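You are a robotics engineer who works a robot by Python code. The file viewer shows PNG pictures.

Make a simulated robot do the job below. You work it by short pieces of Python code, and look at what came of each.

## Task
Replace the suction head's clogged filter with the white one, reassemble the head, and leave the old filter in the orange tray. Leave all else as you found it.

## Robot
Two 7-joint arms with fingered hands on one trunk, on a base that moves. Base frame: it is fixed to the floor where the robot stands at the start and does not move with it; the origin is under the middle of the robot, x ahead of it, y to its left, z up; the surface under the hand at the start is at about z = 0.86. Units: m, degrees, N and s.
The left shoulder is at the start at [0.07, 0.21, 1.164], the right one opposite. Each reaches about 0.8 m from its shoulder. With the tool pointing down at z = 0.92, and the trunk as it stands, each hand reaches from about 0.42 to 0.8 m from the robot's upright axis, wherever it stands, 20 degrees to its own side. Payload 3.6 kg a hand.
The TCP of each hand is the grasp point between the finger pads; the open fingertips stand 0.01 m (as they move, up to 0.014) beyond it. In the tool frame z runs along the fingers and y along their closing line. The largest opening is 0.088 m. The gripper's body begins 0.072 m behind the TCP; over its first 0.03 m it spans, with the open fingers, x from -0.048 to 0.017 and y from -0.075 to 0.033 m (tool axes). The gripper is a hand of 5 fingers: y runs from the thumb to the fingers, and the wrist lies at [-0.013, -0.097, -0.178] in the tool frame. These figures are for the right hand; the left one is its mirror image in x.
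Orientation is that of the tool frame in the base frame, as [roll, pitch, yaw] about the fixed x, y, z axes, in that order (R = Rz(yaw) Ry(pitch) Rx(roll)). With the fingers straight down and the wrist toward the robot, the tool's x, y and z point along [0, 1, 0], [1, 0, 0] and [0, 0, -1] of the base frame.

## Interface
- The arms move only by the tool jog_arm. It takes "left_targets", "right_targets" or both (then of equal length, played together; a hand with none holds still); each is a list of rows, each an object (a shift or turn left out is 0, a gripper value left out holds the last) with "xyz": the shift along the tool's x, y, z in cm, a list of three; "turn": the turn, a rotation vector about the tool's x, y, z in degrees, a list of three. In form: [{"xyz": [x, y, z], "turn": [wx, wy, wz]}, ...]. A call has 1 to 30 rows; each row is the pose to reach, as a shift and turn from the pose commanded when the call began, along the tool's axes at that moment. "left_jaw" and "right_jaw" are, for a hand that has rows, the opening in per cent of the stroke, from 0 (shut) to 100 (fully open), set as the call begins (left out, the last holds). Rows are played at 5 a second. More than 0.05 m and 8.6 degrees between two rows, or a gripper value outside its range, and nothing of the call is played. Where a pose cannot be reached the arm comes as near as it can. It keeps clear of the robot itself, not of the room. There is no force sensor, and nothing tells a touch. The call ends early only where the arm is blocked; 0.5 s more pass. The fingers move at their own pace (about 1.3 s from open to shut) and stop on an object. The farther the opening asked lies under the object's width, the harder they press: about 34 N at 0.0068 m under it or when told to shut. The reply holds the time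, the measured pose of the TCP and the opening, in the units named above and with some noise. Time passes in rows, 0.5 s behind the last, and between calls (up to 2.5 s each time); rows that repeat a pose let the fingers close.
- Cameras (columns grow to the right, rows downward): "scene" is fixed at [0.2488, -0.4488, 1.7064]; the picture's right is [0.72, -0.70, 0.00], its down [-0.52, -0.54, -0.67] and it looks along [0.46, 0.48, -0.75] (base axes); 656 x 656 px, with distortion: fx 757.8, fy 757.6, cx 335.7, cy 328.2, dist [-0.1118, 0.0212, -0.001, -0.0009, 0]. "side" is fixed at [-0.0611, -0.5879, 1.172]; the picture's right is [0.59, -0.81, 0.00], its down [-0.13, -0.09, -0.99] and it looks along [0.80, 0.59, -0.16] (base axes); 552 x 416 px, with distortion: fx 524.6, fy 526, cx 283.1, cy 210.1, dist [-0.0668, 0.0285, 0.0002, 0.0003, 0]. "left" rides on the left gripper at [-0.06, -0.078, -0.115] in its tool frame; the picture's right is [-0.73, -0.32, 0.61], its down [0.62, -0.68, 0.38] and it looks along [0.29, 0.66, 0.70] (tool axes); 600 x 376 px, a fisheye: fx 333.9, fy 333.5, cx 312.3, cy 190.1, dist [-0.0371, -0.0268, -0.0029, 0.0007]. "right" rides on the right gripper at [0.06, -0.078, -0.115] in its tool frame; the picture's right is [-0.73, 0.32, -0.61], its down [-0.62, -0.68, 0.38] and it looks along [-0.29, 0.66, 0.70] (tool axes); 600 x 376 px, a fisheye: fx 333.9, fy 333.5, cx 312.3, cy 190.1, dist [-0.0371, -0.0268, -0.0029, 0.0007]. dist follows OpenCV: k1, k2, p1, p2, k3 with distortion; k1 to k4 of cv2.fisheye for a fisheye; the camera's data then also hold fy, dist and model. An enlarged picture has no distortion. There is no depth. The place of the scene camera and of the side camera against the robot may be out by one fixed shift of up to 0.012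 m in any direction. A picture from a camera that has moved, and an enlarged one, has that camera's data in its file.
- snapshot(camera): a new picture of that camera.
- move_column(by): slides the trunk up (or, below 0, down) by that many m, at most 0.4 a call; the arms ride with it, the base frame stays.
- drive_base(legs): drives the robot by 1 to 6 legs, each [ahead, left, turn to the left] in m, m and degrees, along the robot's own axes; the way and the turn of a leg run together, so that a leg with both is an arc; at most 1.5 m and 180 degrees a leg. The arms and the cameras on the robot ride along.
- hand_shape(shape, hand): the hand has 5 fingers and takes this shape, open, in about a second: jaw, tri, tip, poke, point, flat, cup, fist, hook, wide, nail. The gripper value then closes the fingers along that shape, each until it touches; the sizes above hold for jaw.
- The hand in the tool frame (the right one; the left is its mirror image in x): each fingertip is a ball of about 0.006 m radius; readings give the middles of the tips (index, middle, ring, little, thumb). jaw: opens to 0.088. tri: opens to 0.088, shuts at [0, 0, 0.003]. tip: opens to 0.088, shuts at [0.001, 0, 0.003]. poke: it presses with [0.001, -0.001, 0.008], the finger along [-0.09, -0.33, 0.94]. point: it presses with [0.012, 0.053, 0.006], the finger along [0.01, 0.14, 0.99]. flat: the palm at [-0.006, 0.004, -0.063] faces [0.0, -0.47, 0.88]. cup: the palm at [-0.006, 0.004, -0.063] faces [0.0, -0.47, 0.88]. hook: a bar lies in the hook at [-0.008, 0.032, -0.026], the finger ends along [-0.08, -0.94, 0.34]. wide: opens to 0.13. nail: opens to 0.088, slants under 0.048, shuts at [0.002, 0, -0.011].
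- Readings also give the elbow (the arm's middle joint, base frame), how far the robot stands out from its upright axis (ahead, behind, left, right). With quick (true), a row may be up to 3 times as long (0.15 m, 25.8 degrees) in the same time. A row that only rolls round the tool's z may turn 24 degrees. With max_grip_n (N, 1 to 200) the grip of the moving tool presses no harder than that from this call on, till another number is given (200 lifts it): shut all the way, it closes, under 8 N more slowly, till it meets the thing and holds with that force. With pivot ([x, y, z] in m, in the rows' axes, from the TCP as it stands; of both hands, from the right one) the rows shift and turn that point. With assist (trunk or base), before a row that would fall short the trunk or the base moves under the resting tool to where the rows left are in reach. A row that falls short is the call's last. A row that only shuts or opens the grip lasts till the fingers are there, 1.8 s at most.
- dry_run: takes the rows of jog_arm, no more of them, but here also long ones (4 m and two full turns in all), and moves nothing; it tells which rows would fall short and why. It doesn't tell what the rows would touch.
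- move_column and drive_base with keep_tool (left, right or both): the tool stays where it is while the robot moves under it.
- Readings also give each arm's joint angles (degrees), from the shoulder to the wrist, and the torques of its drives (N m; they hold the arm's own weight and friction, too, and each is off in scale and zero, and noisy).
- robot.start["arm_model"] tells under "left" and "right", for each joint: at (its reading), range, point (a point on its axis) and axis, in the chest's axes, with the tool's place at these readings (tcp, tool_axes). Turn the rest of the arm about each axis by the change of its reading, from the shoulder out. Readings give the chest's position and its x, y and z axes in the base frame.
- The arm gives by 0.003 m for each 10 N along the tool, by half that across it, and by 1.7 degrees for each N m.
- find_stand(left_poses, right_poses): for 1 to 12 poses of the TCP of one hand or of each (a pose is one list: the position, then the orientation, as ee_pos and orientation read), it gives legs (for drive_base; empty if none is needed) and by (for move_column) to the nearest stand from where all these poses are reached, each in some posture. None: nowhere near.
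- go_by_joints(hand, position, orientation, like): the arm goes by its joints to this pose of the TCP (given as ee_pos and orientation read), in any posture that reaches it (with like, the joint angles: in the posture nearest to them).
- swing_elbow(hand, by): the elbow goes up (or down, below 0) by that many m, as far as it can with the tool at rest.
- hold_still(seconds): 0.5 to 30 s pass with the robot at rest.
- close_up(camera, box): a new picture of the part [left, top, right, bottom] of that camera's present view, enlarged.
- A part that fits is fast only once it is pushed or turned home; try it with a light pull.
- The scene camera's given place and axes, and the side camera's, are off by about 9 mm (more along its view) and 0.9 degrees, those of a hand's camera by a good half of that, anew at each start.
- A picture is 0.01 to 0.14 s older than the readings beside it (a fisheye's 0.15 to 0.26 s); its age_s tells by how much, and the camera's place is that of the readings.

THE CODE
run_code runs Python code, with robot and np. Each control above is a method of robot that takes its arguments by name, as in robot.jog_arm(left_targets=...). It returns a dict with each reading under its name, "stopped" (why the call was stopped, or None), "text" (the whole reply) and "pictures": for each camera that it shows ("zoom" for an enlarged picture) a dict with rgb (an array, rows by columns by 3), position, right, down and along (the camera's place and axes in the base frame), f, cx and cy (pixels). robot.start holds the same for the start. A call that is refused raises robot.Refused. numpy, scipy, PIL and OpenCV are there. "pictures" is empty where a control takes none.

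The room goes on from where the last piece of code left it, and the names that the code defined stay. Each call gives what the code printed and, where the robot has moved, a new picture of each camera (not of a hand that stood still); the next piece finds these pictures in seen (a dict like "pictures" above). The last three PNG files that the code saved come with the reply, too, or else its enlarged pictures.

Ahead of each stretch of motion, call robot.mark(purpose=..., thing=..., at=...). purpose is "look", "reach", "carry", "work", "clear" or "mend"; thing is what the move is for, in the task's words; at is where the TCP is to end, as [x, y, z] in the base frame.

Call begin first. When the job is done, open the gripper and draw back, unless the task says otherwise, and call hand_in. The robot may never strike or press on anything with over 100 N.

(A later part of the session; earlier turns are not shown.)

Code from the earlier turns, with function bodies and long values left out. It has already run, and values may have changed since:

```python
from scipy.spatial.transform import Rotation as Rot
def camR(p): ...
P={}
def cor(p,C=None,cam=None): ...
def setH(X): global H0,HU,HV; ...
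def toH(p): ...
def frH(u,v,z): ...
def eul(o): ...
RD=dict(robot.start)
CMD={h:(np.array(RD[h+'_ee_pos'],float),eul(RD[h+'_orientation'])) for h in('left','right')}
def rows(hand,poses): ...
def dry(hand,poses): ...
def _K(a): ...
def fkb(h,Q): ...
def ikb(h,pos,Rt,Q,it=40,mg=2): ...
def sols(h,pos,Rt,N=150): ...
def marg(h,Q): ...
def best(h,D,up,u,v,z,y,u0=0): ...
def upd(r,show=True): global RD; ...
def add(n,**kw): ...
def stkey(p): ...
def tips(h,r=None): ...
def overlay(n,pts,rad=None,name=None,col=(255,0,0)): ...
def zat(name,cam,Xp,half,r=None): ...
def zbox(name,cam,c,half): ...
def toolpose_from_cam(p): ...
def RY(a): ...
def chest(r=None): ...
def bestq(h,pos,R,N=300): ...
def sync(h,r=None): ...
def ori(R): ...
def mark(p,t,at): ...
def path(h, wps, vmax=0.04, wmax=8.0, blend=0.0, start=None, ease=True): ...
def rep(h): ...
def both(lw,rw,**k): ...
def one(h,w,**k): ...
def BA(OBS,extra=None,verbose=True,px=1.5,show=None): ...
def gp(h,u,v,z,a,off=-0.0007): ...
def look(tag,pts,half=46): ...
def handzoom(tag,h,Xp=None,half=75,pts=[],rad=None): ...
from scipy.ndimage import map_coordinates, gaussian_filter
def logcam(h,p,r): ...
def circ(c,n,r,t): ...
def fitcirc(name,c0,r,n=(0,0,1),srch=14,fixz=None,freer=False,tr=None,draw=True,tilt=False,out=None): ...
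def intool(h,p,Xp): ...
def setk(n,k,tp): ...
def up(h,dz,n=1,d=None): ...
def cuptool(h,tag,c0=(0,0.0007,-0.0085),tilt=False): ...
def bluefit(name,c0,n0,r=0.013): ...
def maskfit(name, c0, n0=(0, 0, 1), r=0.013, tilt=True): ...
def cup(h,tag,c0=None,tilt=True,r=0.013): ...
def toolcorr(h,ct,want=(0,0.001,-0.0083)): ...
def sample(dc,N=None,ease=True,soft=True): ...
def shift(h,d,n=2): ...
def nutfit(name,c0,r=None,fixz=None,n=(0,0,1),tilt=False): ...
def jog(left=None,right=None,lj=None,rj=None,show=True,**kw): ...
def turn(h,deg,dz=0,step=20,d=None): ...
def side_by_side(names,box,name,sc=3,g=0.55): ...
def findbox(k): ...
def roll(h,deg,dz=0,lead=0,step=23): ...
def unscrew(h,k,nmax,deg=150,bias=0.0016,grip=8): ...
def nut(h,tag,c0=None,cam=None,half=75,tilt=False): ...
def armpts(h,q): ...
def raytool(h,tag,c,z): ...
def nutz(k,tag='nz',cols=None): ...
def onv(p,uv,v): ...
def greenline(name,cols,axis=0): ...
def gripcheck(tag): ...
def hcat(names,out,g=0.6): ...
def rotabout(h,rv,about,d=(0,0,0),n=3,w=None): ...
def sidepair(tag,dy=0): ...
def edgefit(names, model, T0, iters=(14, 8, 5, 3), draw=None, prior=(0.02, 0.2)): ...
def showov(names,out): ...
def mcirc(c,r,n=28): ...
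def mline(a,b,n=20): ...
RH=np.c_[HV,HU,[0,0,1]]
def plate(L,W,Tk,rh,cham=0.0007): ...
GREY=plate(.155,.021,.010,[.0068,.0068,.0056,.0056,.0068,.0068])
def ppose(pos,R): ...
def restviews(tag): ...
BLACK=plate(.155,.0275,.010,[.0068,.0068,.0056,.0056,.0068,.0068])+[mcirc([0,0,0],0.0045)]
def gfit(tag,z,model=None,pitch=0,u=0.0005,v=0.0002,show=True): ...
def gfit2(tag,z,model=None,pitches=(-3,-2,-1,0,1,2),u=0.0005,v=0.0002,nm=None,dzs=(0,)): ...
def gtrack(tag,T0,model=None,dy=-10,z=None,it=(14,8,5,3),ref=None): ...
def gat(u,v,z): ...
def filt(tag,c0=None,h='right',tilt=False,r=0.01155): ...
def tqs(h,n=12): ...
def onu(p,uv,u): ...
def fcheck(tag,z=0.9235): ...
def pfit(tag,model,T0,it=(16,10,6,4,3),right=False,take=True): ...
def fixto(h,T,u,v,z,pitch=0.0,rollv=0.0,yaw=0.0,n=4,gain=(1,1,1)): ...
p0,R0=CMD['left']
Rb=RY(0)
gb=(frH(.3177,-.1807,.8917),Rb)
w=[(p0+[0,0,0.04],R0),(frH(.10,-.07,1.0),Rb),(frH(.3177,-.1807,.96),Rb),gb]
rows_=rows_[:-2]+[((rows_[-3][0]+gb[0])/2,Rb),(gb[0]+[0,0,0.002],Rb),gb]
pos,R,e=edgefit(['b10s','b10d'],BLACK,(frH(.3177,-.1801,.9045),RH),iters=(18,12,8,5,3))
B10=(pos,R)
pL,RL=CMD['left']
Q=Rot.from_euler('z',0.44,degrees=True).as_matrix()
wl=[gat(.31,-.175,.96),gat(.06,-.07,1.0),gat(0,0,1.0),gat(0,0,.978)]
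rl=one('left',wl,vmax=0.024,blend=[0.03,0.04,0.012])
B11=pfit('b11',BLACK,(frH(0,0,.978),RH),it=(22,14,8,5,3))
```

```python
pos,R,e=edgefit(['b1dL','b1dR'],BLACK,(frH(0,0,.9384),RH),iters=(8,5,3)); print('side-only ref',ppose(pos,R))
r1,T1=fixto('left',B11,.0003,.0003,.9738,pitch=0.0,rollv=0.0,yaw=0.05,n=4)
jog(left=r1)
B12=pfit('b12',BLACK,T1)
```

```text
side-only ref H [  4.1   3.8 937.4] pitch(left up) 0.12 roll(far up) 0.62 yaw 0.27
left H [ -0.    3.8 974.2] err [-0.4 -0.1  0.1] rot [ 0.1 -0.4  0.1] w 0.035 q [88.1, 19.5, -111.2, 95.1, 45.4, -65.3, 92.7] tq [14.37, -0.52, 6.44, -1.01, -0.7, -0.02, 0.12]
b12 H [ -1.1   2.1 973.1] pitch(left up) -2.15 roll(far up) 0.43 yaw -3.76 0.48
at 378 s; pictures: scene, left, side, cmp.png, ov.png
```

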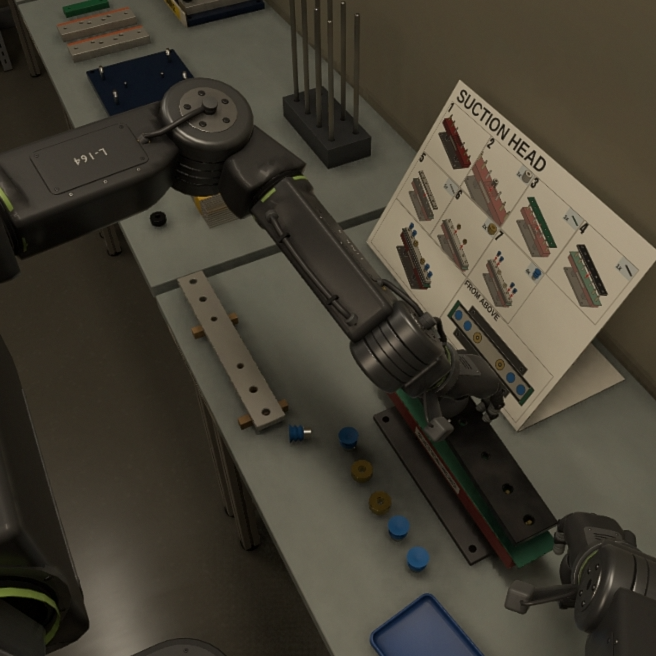

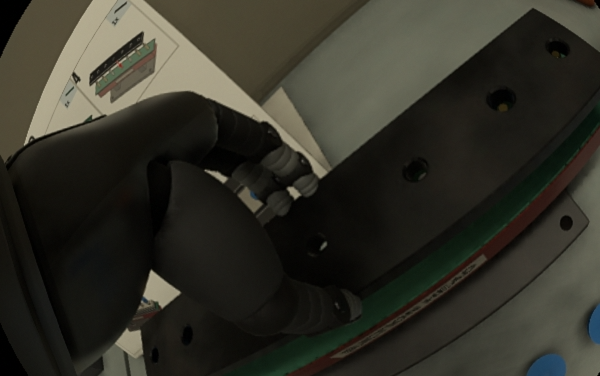

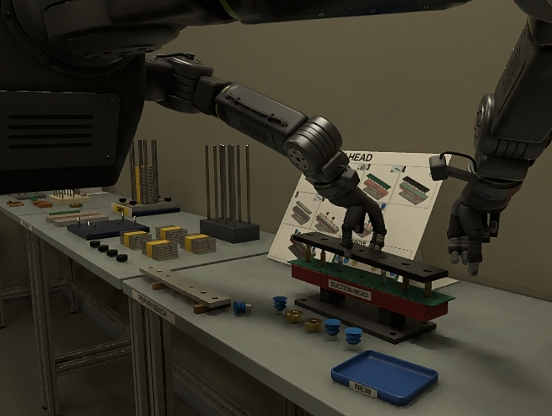

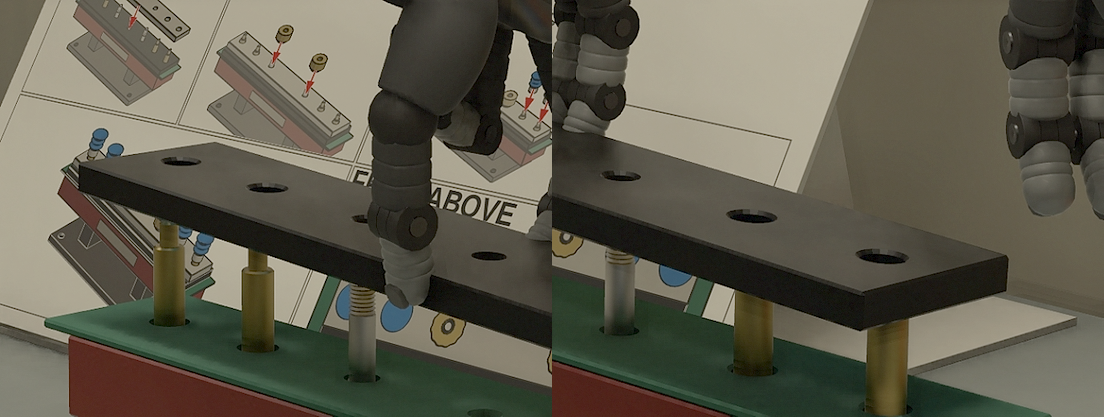

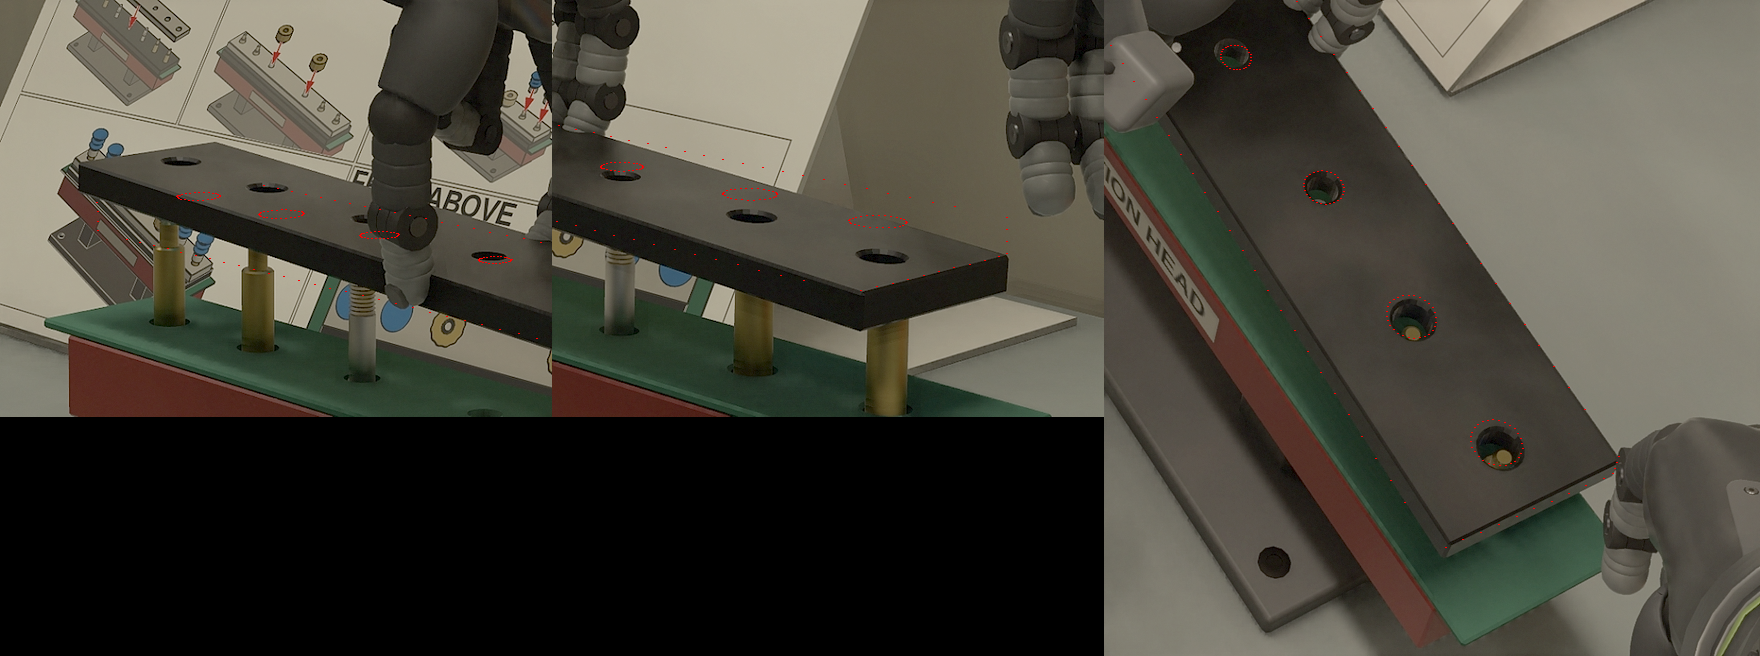

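```python
def escore(names,model,pos,R):
    pts=np.concatenate([m[0] for m in model]); tg=np.concatenate([m[1] for m in model]); tot=0
    for n in names:
        p=cor(P[n])
        if 'gim' not in P[n]: P[n]['gim']=gaussian_filter(np.asarray(P[n]['rgb']).astype(float)**0.6,(1,1,0))
        im=P[n]['gim']; Xw=pos+pts@R.T; pj=lambda Xw:(lambda Xc:Xc[:,:2]/Xc[:,2:]*p['f']+[p['cx'],p['cy']])((Xw-p['position'])@camR(p))
        uv=pj(Xw); t=pj(Xw+1e-4*tg@R.T)-uv; t/=np.linalg.norm(t,axis=1)[:,None]; nr=np.c_[t[:,1],-t[:,0]]
        Hh,Ww=im.shape[:2]; ok=(uv[:,0]>3)&(uv[:,0]<Ww-3)&(uv[:,1]>3)&(uv[:,1]<Hh-3)
        s=lambda q:np.stack([map_coordinates(im[...,k],[q[:,1],q[:,0]],order=1) for k in range(3)],-1)
        tot+=np.minimum(np.linalg.norm(s(uv[ok]+nr[ok]*1.5)-s(uv[ok]-nr[ok]*1.5),axis=1),2.5).sum()
    return tot
def pfit2(tag,model,T0,take=True,pit=(0,-1.3,1.3,-2.6,2.6),yw=(0,-1.2,1.2),dz=(0,)):
    z=T0[0][2]
    if take:
        sidepair(tag,dy=-int(max(0,(z-0.935))*450)); zat(tag+'s','scene',T0[0]-HU*0.10,80); zat(tag+'e','right',T0[0]-HU*0.1,90)
    nm=[tag+'dL',tag+'dR',tag+'s']; res=[]
    for a in pit:
        for b in yw:
          for d in dz:
            R0=Rot.from_rotvec(HV*a+np.array([0,0,b]),degrees=True).as_matrix()@T0[1]
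            pos,R,e=edgefit(nm,model,(T0[0]+[0,0,d],R0),iters=(14,8,5,3),draw=[]); res.append((escore(nm,model,pos,R),pos,R))
    s,pos,R=max(res,key=lambda x:x[0]); pos,R,e=edgefit(nm,model,(pos,R),iters=(4,3)); showov(nm,'ov'); print(tag,ppose(pos,R),round(e,2),round(s)); return pos,R
B12=pfit2('b12',BLACK,T1,take=False); print([(toH(x)*1000).round(1) for x in tips('left')[[0,1,4]]]); print(RD['left_fingertips'])
gripcheck('b12g')
```

```text
b12 H [  0.3   1.4 974.3] pitch(left up) 2.34 roll(far up) 0.15 yaw -1.66 0.55 965
[array([ -8.6,  28.1, 970.6]), array([  6.8,  30.2, 970.9]), array([  1.4, -25.5, 970.1])]
[[-0.0083, 0.0245, 0.0036], [0.0072, 0.0263, 0.0035], [0.0215, -0.0031, -0.0557], [0.0313, -0.0036, -0.0586], [0.001, -0.0293, 0.004]]
[array([ -8.6,  28.1, 970.6]), array([  6.8,  30.2, 970.9]), array([  1.4, -25.5, 970.1])]
at 378 s; pictures: b12gd.png, b12gr.png, b12gl.png
```

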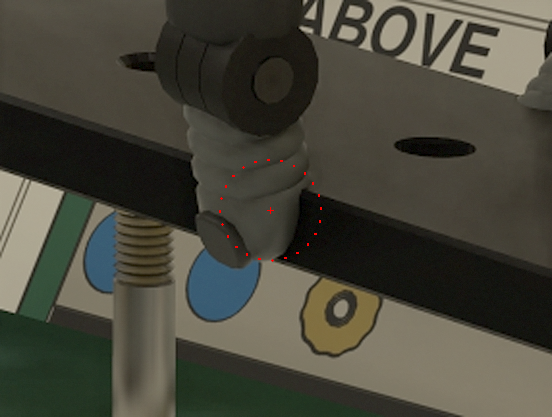

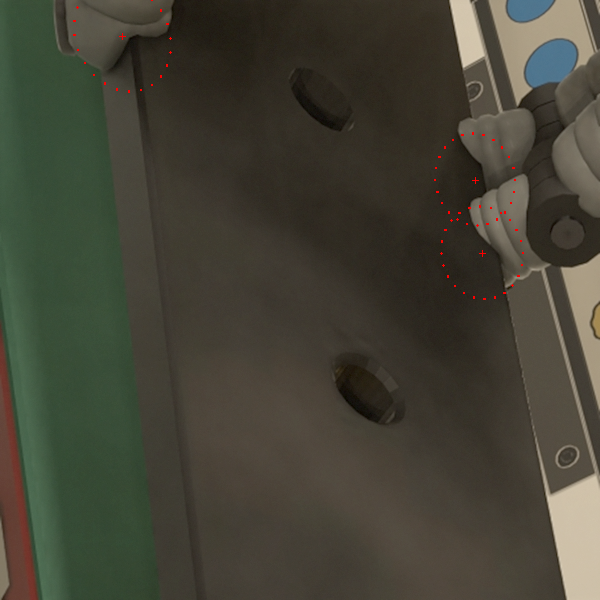

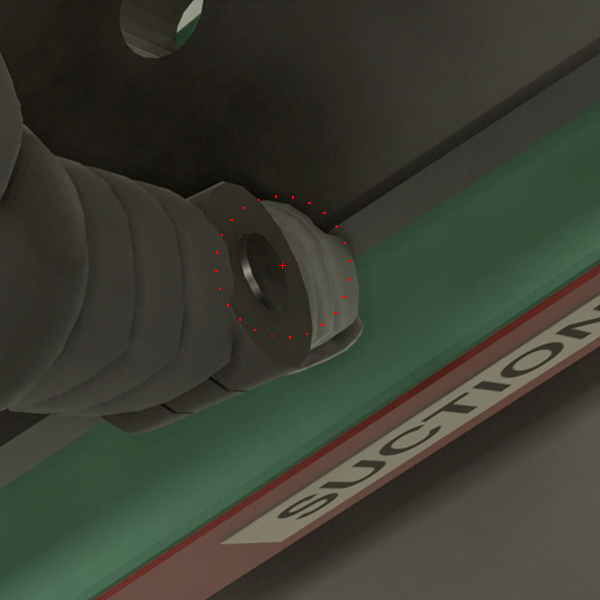

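```python
r1,T1=fixto('left',B12,.0003,.0004,.9732,pitch=1.6,rollv=0.0,yaw=0.05,n=5)
jog(left=r1)
B13=pfit2('b13',BLACK,T1); print(RD['left_fingertips'])
```

```text
left H [  1.6   1.7 974.3] err [ 1.2 -1.1  1.3] rot [ 0.1  0.2 -0.2] w 0.0351 q [87.7, 19.6, -110.8, 95.0, 46.0, -65.7, 93.7] tq [14.54, -0.65, 6.43, -0.94, -0.73, -0.1, 0.15]
b13 H [  0.1   0.1 973. ] pitch(left up) 1.34 roll(far up) -0.25 yaw 0.51 0.53 969
[[-0.0083, 0.0257, 0.004], [0.0072, 0.0263, 0.0035], [0.0213, -0.0024, -0.0552], [0.0313, -0.0036, -0.0586], [-0.0003, -0.0304, 0.0023]]
at 380 s; pictures: scene, side, cmp.png, ov.png
```

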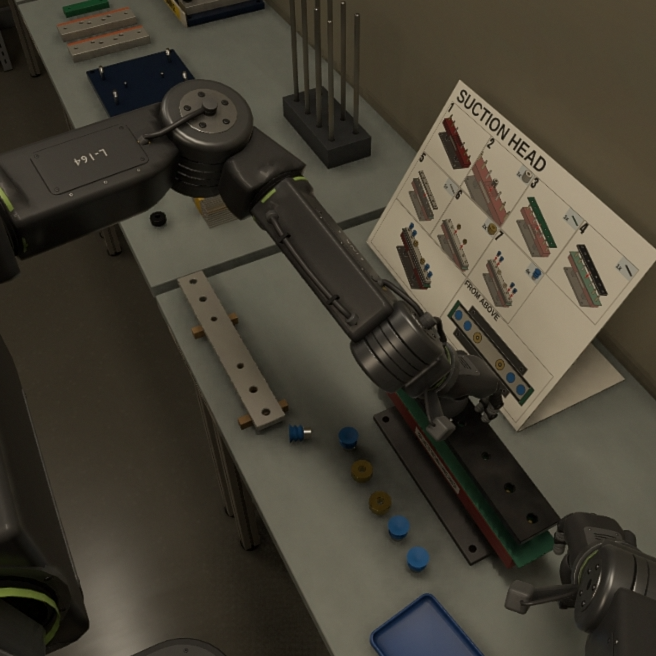

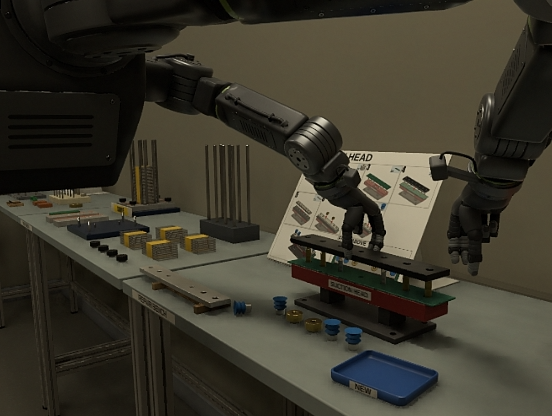

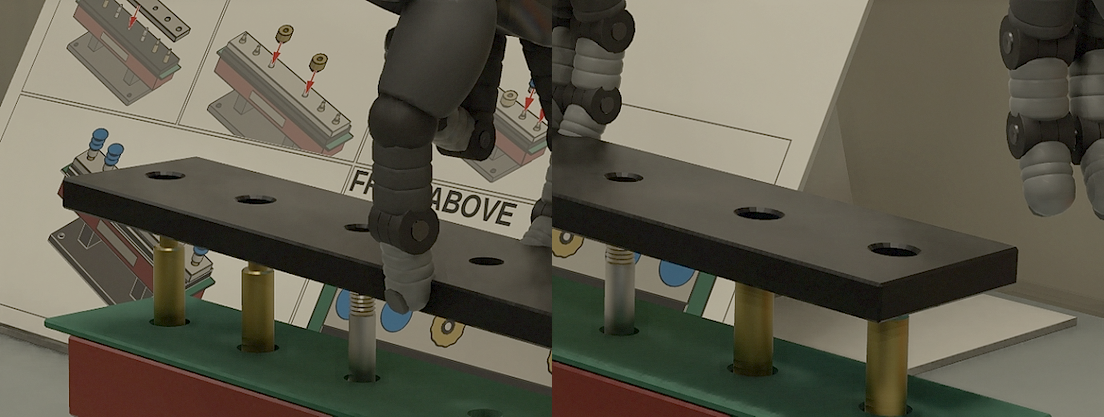

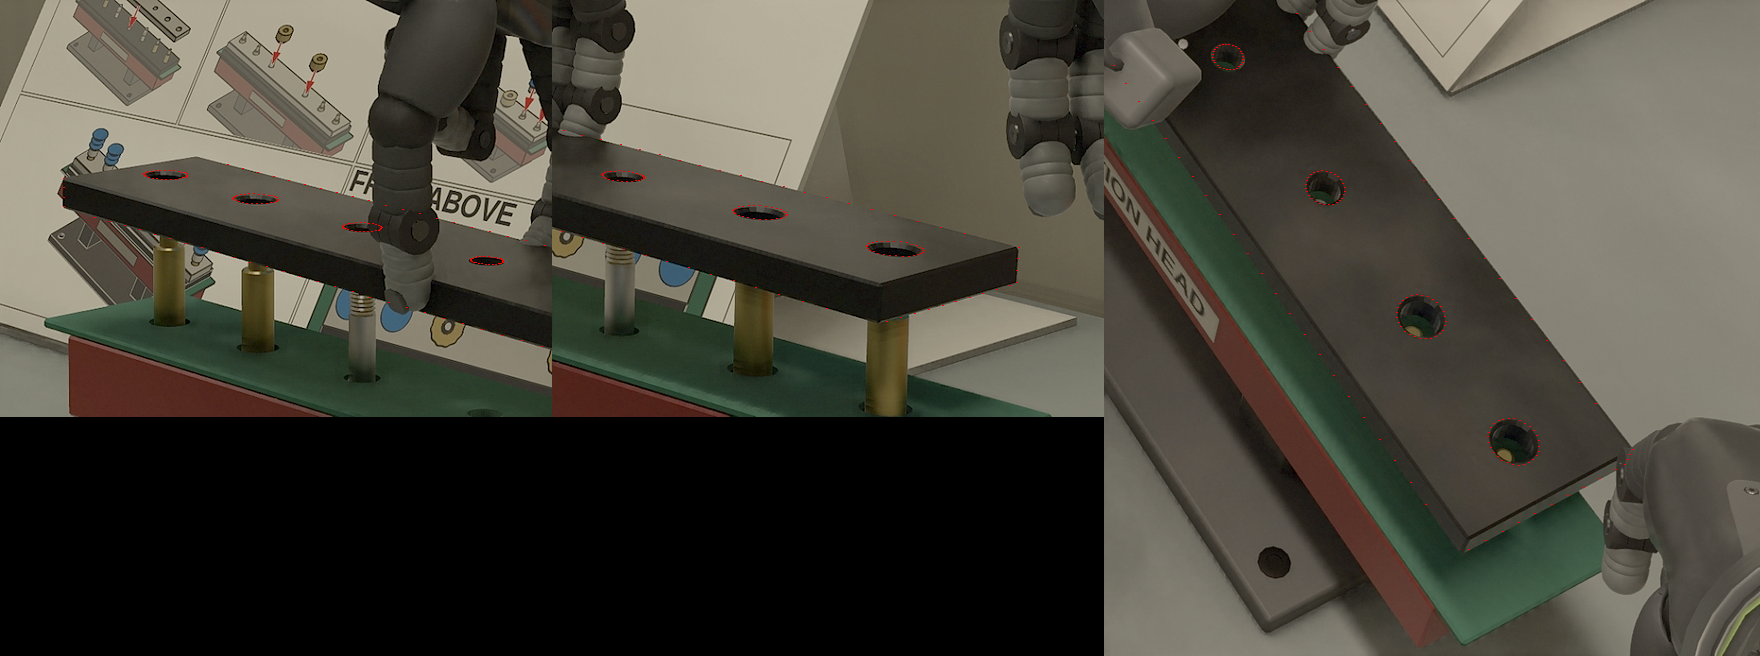

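```python
r1,T1=fixto('left',B13,.0003,.0000,.9712,pitch=0.25,rollv=0.0,yaw=0.07,n=3)
pe,Re=r1[-1]
jog(left=r1+[(pe+[0,0,-z],Re) for z in (0.002,0.004,0.005,0.005)])
B14=pfit2('b14',BLACK,(T1[0]+[0,0,-0.005],T1[1]),pit=(0,-1.3,1.3),yw=(0,)); print(RD['left_fingertips'])
```

```text
left H [  0.9   0.5 966.9] err [ 0.3 -2.2  0.7] rot [ 0.2 -0.  -0.1] w 0.0334 q [86.7, 20.2, -110.9, 95.1, 44.2, -64.4, 94.2] tq [14.33, 0.23, 6.17, -1.49, -0.67, -0.35, 0.09]
b14 H [  0.7   0.3 966.3] pitch(left up) 0.38 roll(far up) 0.26 yaw 0.34 0.53 979
[[-0.0085, 0.0249, 0.0027], [0.008, 0.0254, 0.0042], [0.0213, -0.0024, -0.0552], [0.0313, -0.0036, -0.0586], [-0.0003, -0.0299, 0.0035]]
at 382 s; pictures: scene, left, side, cmp.png, ov.png
```

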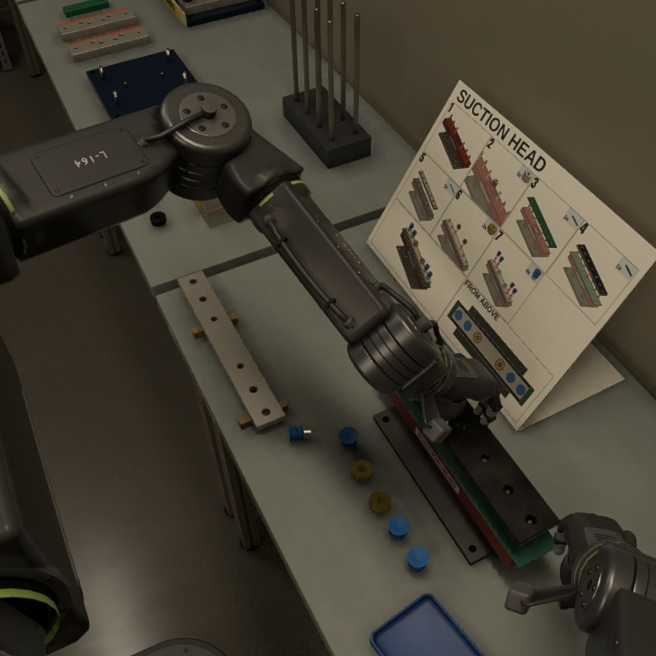

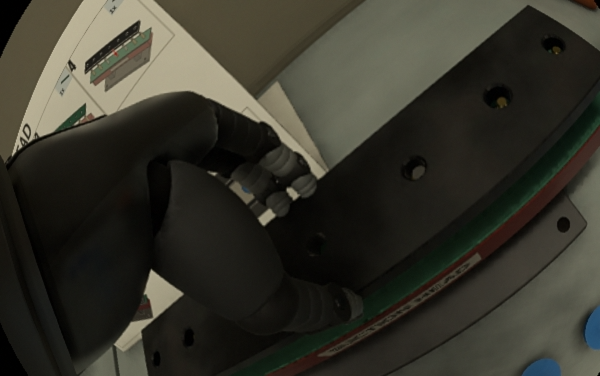

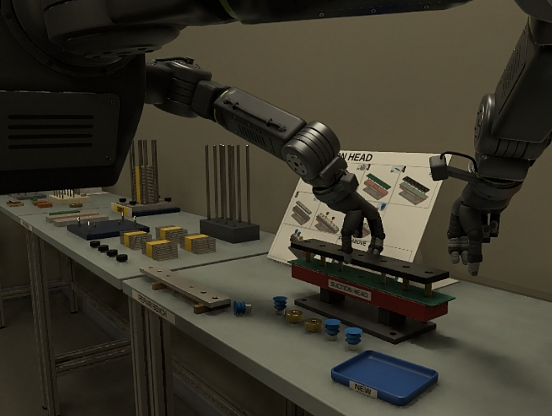

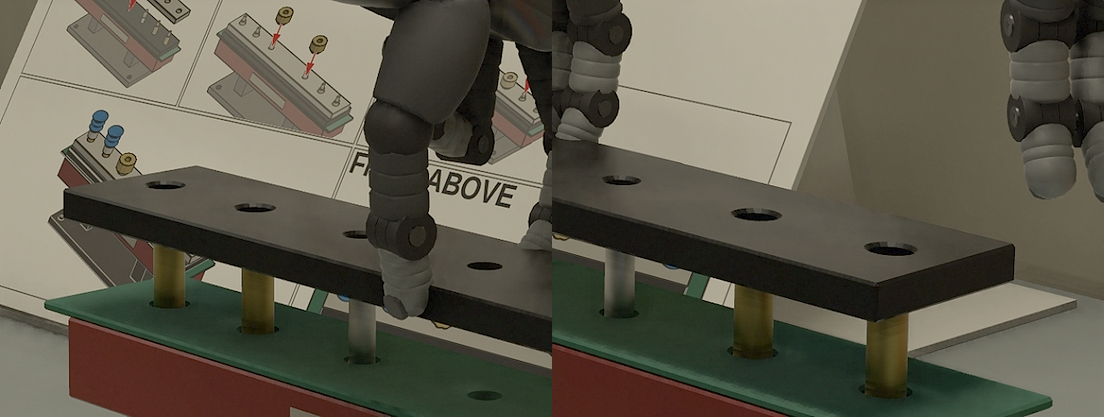

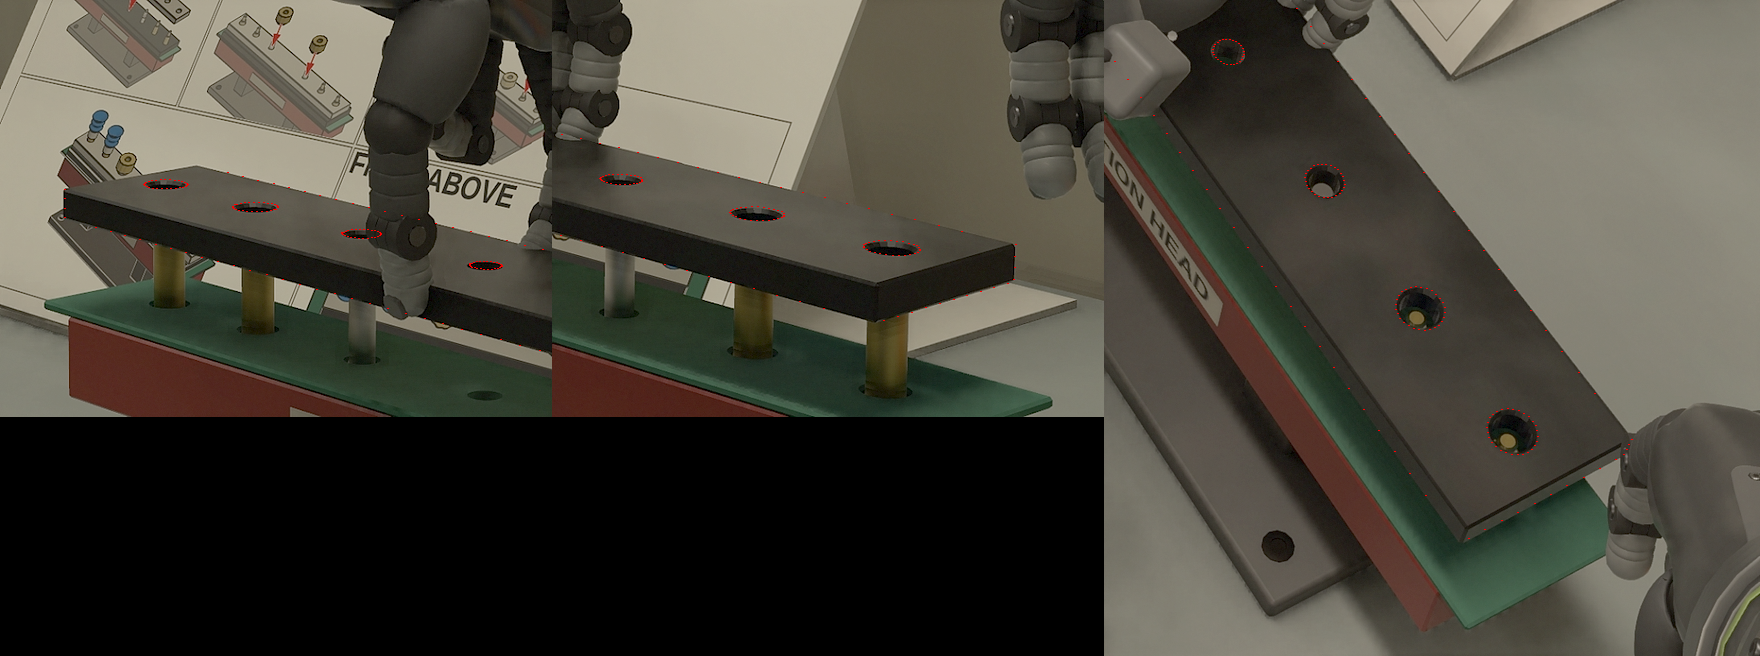

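```python
r1,T1=fixto('left',B14,.0004,.0002,.9655,pitch=0.05,rollv=0.1,yaw=0.08,n=1)
pe,Re=r1[-1]
jog(left=[(pe+[0,0,-z],Re) for z in (0,0.001,0.003,0.005,0.008,0.011,0.0125,0.0125)])
B15=pfit2('b15',BLACK,(T1[0]+[0,0,-0.0125],T1[1]),pit=(0,-1.3,1.3),yw=(0,),dz=(0,0.003)); print(RD['left_fingertips'])
```

```text
left H [  0.5   1.4 953.4] err [ 0.3 -1.2  0.5] rot [ 0.3  0.2 -0.1] w 0.0343 q [85.0, 19.9, -111.1, 93.9, 42.9, -63.4, 94.6] tq [13.94, 0.16, 6.1, -0.61, -0.39, -0.11, 0.08]
b15 H [  0.5   0.  952.7] pitch(left up) 0.99 roll(far up) -0.09 yaw -0.08 0.56 958
[[-0.008, 0.026, 0.0041], [0.0083, 0.0259, 0.0039], [0.0213, -0.0024, -0.0552], [0.0313, -0.0041, -0.0595], [-0.0003, -0.0299, 0.0035]]
at 384 s; pictures: scene, left, side, cmp.png, ov.png
```

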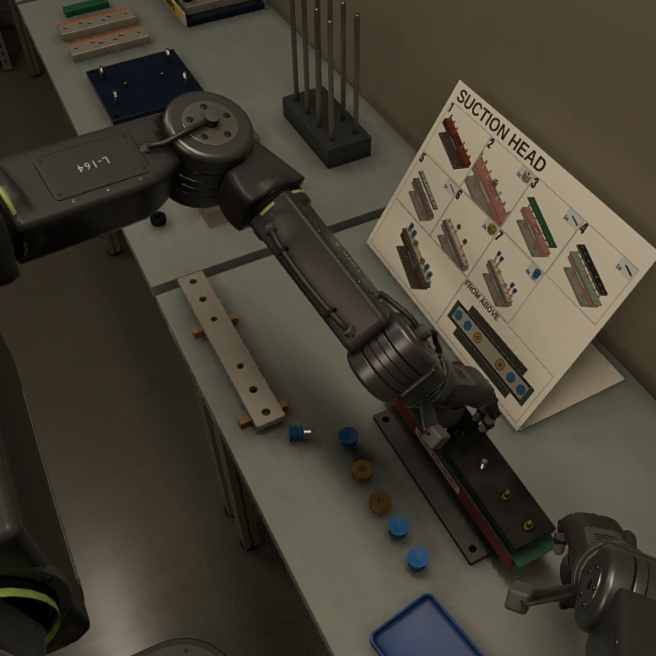

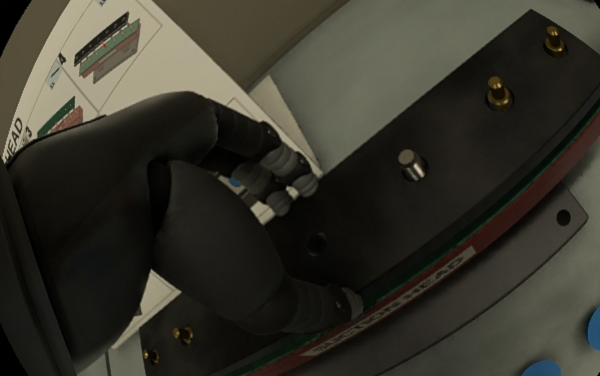

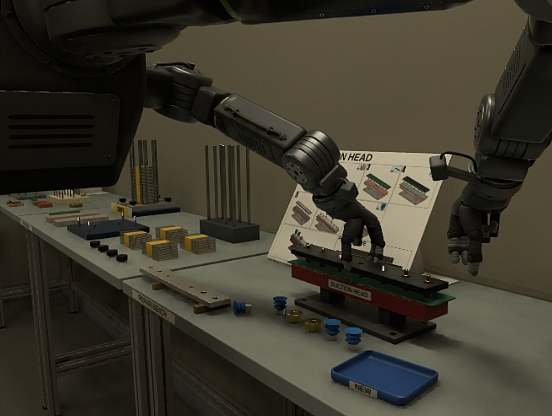

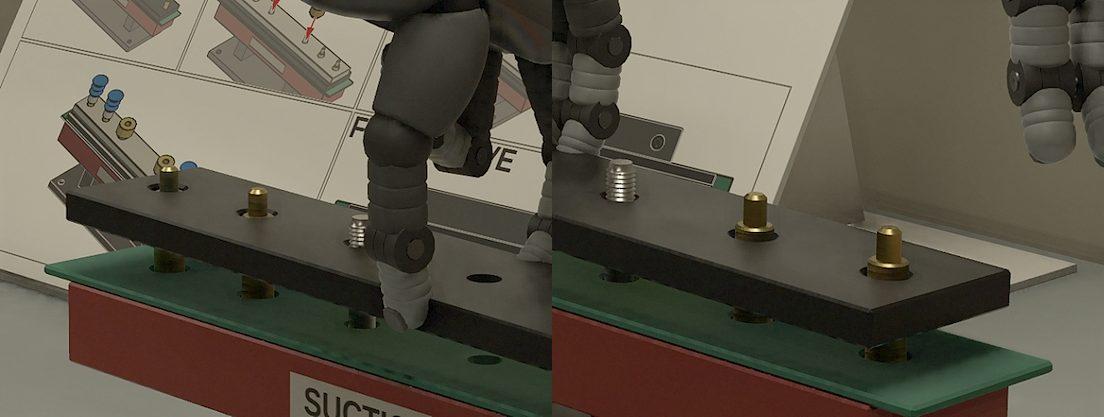

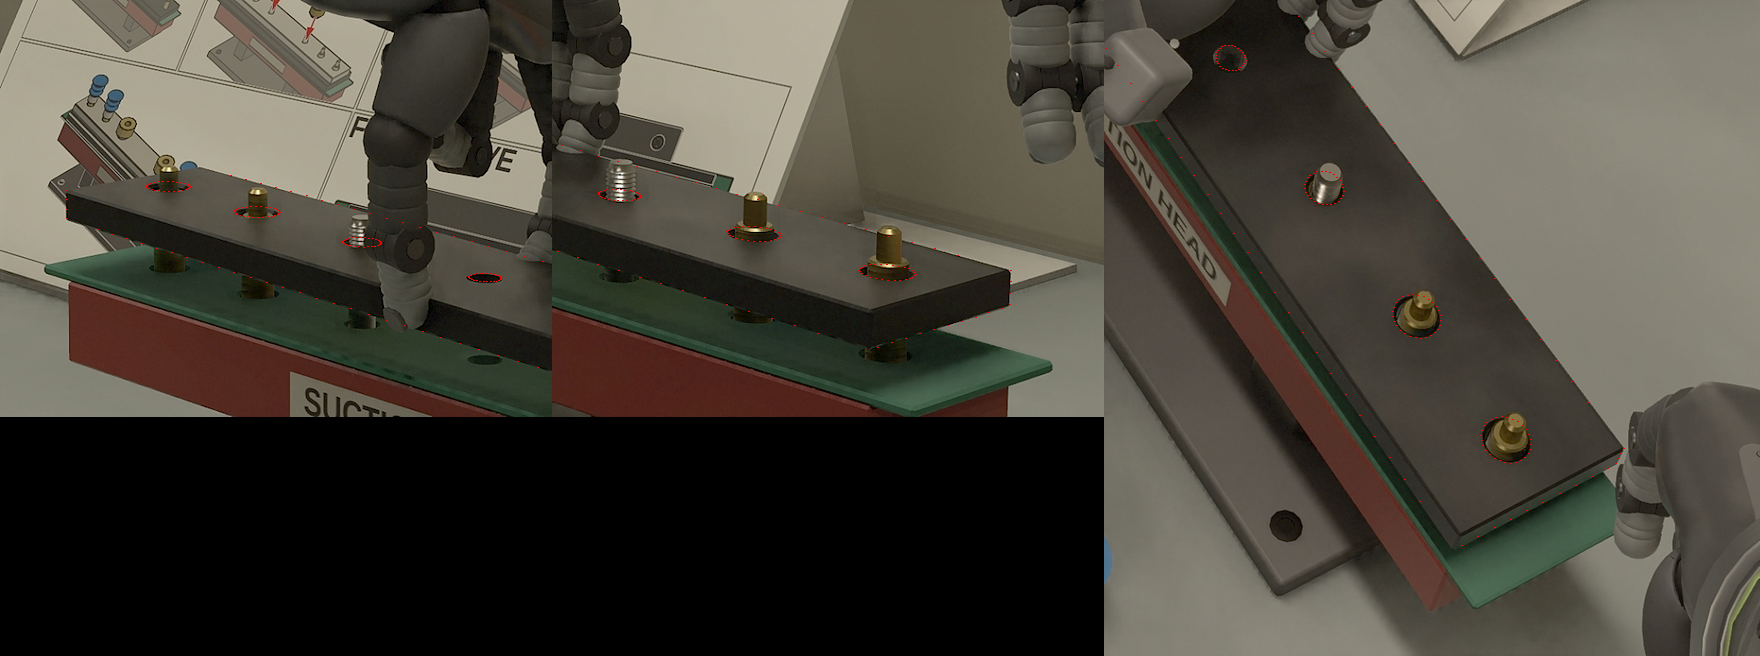

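```python
r1,T1=fixto('left',B15,.0005,.0001,.950,pitch=0.15,rollv=0.0,yaw=0.0,n=1)
pe,Re=r1[-1]
jog(left=[(pe+[0,0,-z],Re) for z in (0,0.003,0.006,0.009,0.011,0.012,0.012)])
B16=pfit2('b16',BLACK,(frH(.0005,.0001,.9388),RH),pit=(0,-1.3,1.3),yw=(0,),dz=(0,0.003)); print(RD['left_fingertips'])
```

```text
left H [  0.2   1.7 939.8] err [-0.1 -0.9  1.6] rot [-0.  -0.2 -0.1] w 0.0394 q [83.1, 20.0, -111.2, 93.0, 40.4, -61.8, 95.6] tq [11.42, -0.28, 4.51, 0.2, -0.07, 0.07, 0.11]
b16 H [  0.2   0.1 939.7] pitch(left up) 0.32 roll(far up) 0.81 yaw -0.09 0.58 911
[[-0.008, 0.026, 0.0041], [0.0079, 0.0262, 0.0043], [0.0213, -0.0024, -0.0552], [0.0307, -0.0043, -0.0591], [0.0007, -0.0305, 0.0032]]
at 386 s; pictures: scene, left, side, cmp.png, ov.png
```

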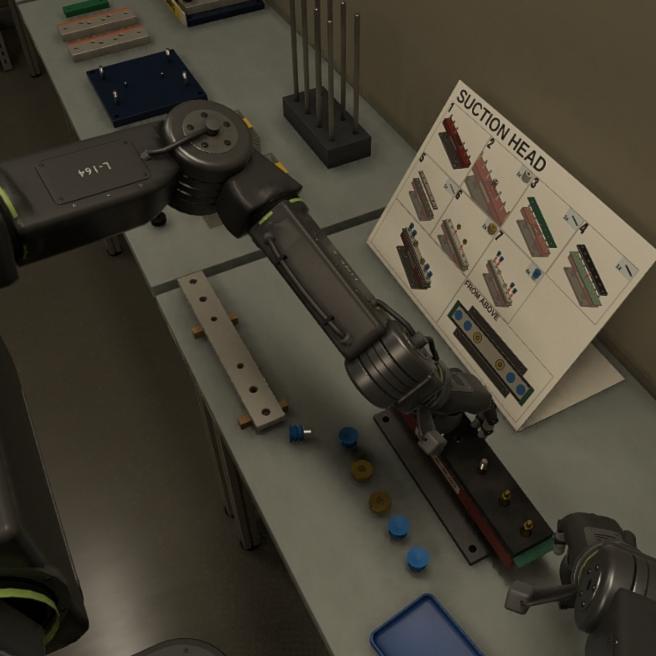

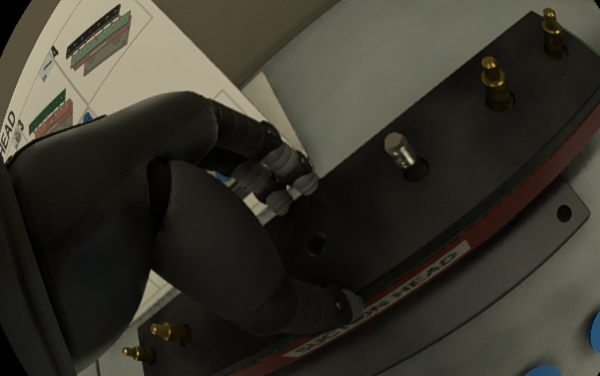

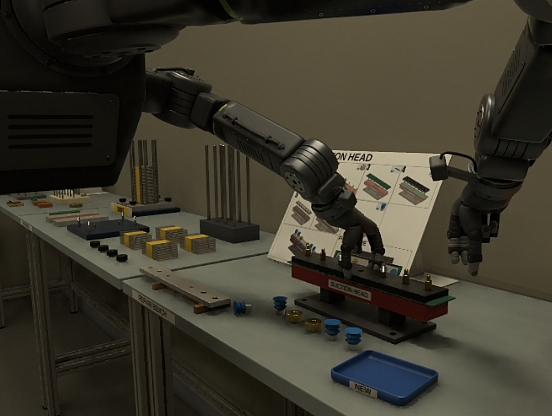

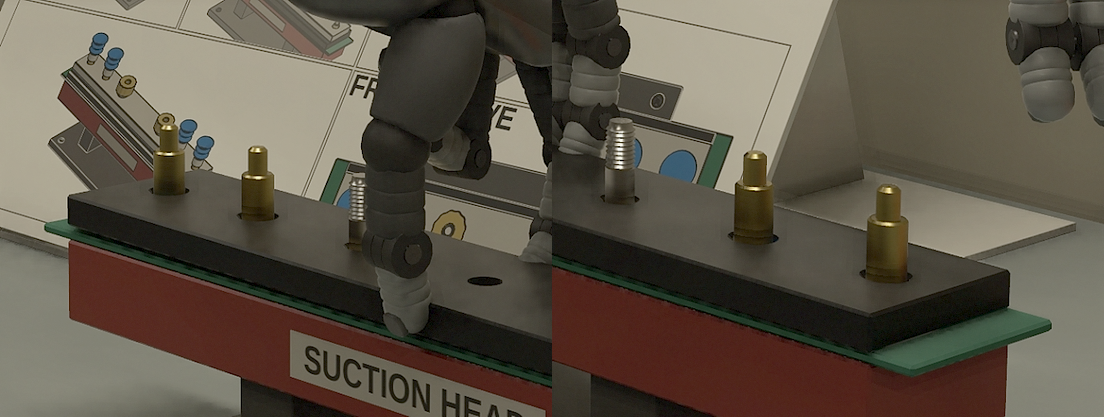

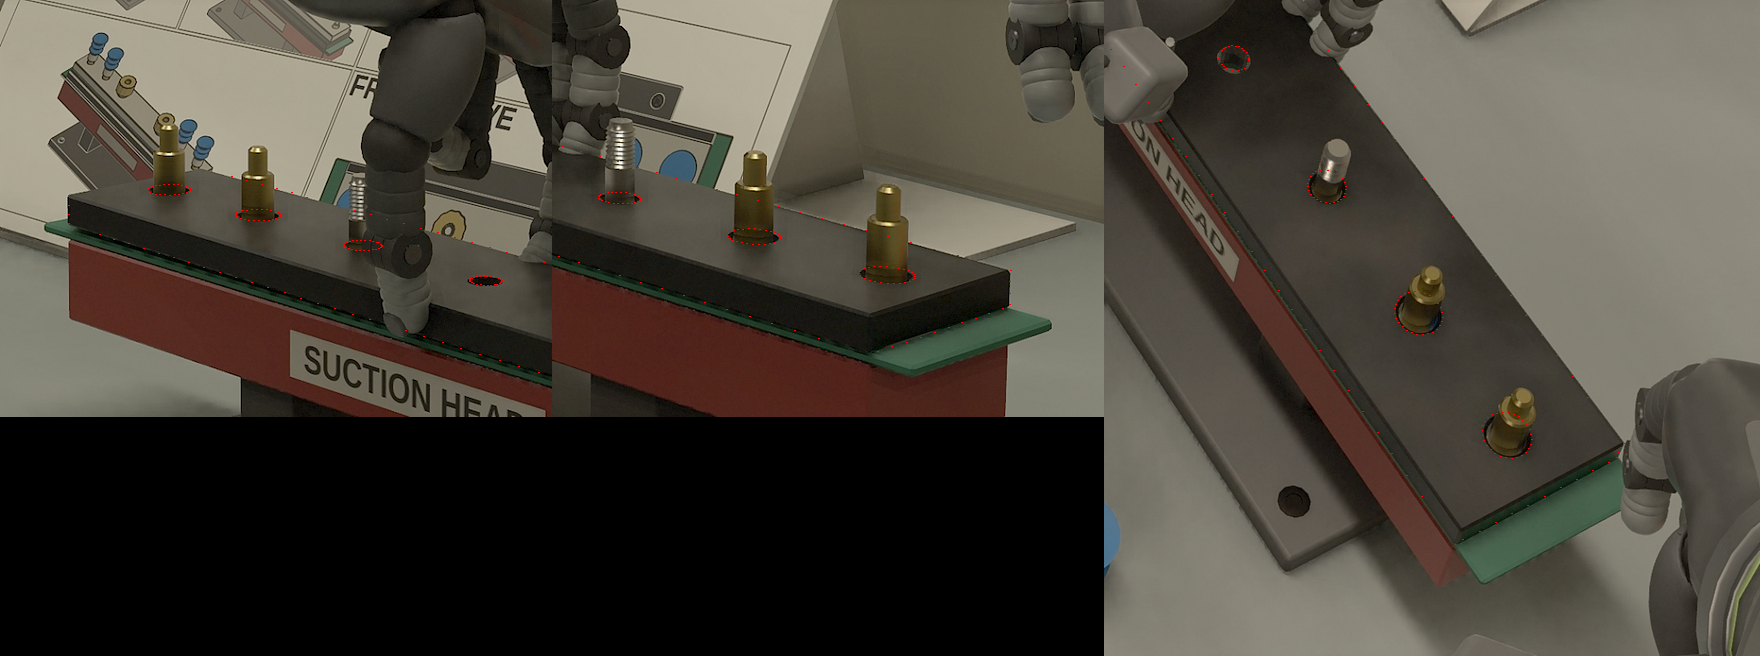

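```python
restviews('k20')
pos,R,e=edgefit(['k20s','k20d'],GREY,(frH(.3195,-.1792,.8834),RH)); print(ppose(pos,R),e); K20=(pos,R); showov(['k20s','k20d'],'ov2')
yawk=Rot.from_matrix(RH.T@R).as_rotvec(degrees=True)[2]
Rk=Rot.from_euler('z',yawk,degrees=True).as_matrix()@RY(0)
gk=(pos+HV*-0.0002-HU*0.0006+np.array([0,0,-0.0013]),Rk); print(toH(gk[0]))
p0,R0=CMD['left']
mark('clear','black plate',p0+[0,0,0.05])
jog(left=[(p0,R0),(p0,R0),(p0+[0,0,0.002],R0),(p0+[0,0,0.014],R0)],lj=70,show=False)
mark('reach','grey cover',gk[0])
w=[(p0+[0,0,0.06],R0),(frH(.10,-.07,1.0),Rk),(gk[0]+[0,0,0.07],Rk),gk]
rows_=one('left',w,vmax=0.038,blend=[0.02,0.04,0.03]); 
rows_=rows_[:-2]+[((rows_[-3][0]+gk[0])/2,Rk),(gk[0]+[0,0,0.002],Rk),gk]
jog(left=rows_,lj=60)
print([(toH(x)*1000).round(1) for x in tips('left')[[0,1,4]]])
zat('k21t','side',tips('left')[[0,4]].mean(0),45); overlay('k21t',tips('left')[[0,1,4]],0.006)
B17=pfit2('b17',BLACK,(frH(.0005,.0001,.9384),RH),pit=(0,),yw=(0,))
```

```text
H [ 319.6 -179.2  883.2] pitch(left up) -0.11 roll(far up) -1.31 yaw 0.39 0.5735673064156066
[ 0.319  -0.1794  0.8819]
left H [ 319.9 -180.9  882.4] err [ 1.  -1.4  0.5] rot [-0.3  0.1  0.2] w 0.0542 q [73.6, 83.0, -123.1, 124.1, 5.4, -40.3, 90.5] tq [4.01, 1.91, 4.09, 1.08, -0.47, -0.06, 0.13]
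[array([ 313.6, -148.8,  878.9]), array([ 327.3, -149.7,  879.3]), array([ 319.6, -214.5,  879.3])]
b17 H [  0.2  -0.1 938.7] pitch(left up) -0.00 roll(far up) 1.35 yaw 0.05 0.52 997
at 393 s; pictures: scene, left, side, k21t.png, cmp.png, ov.png
```

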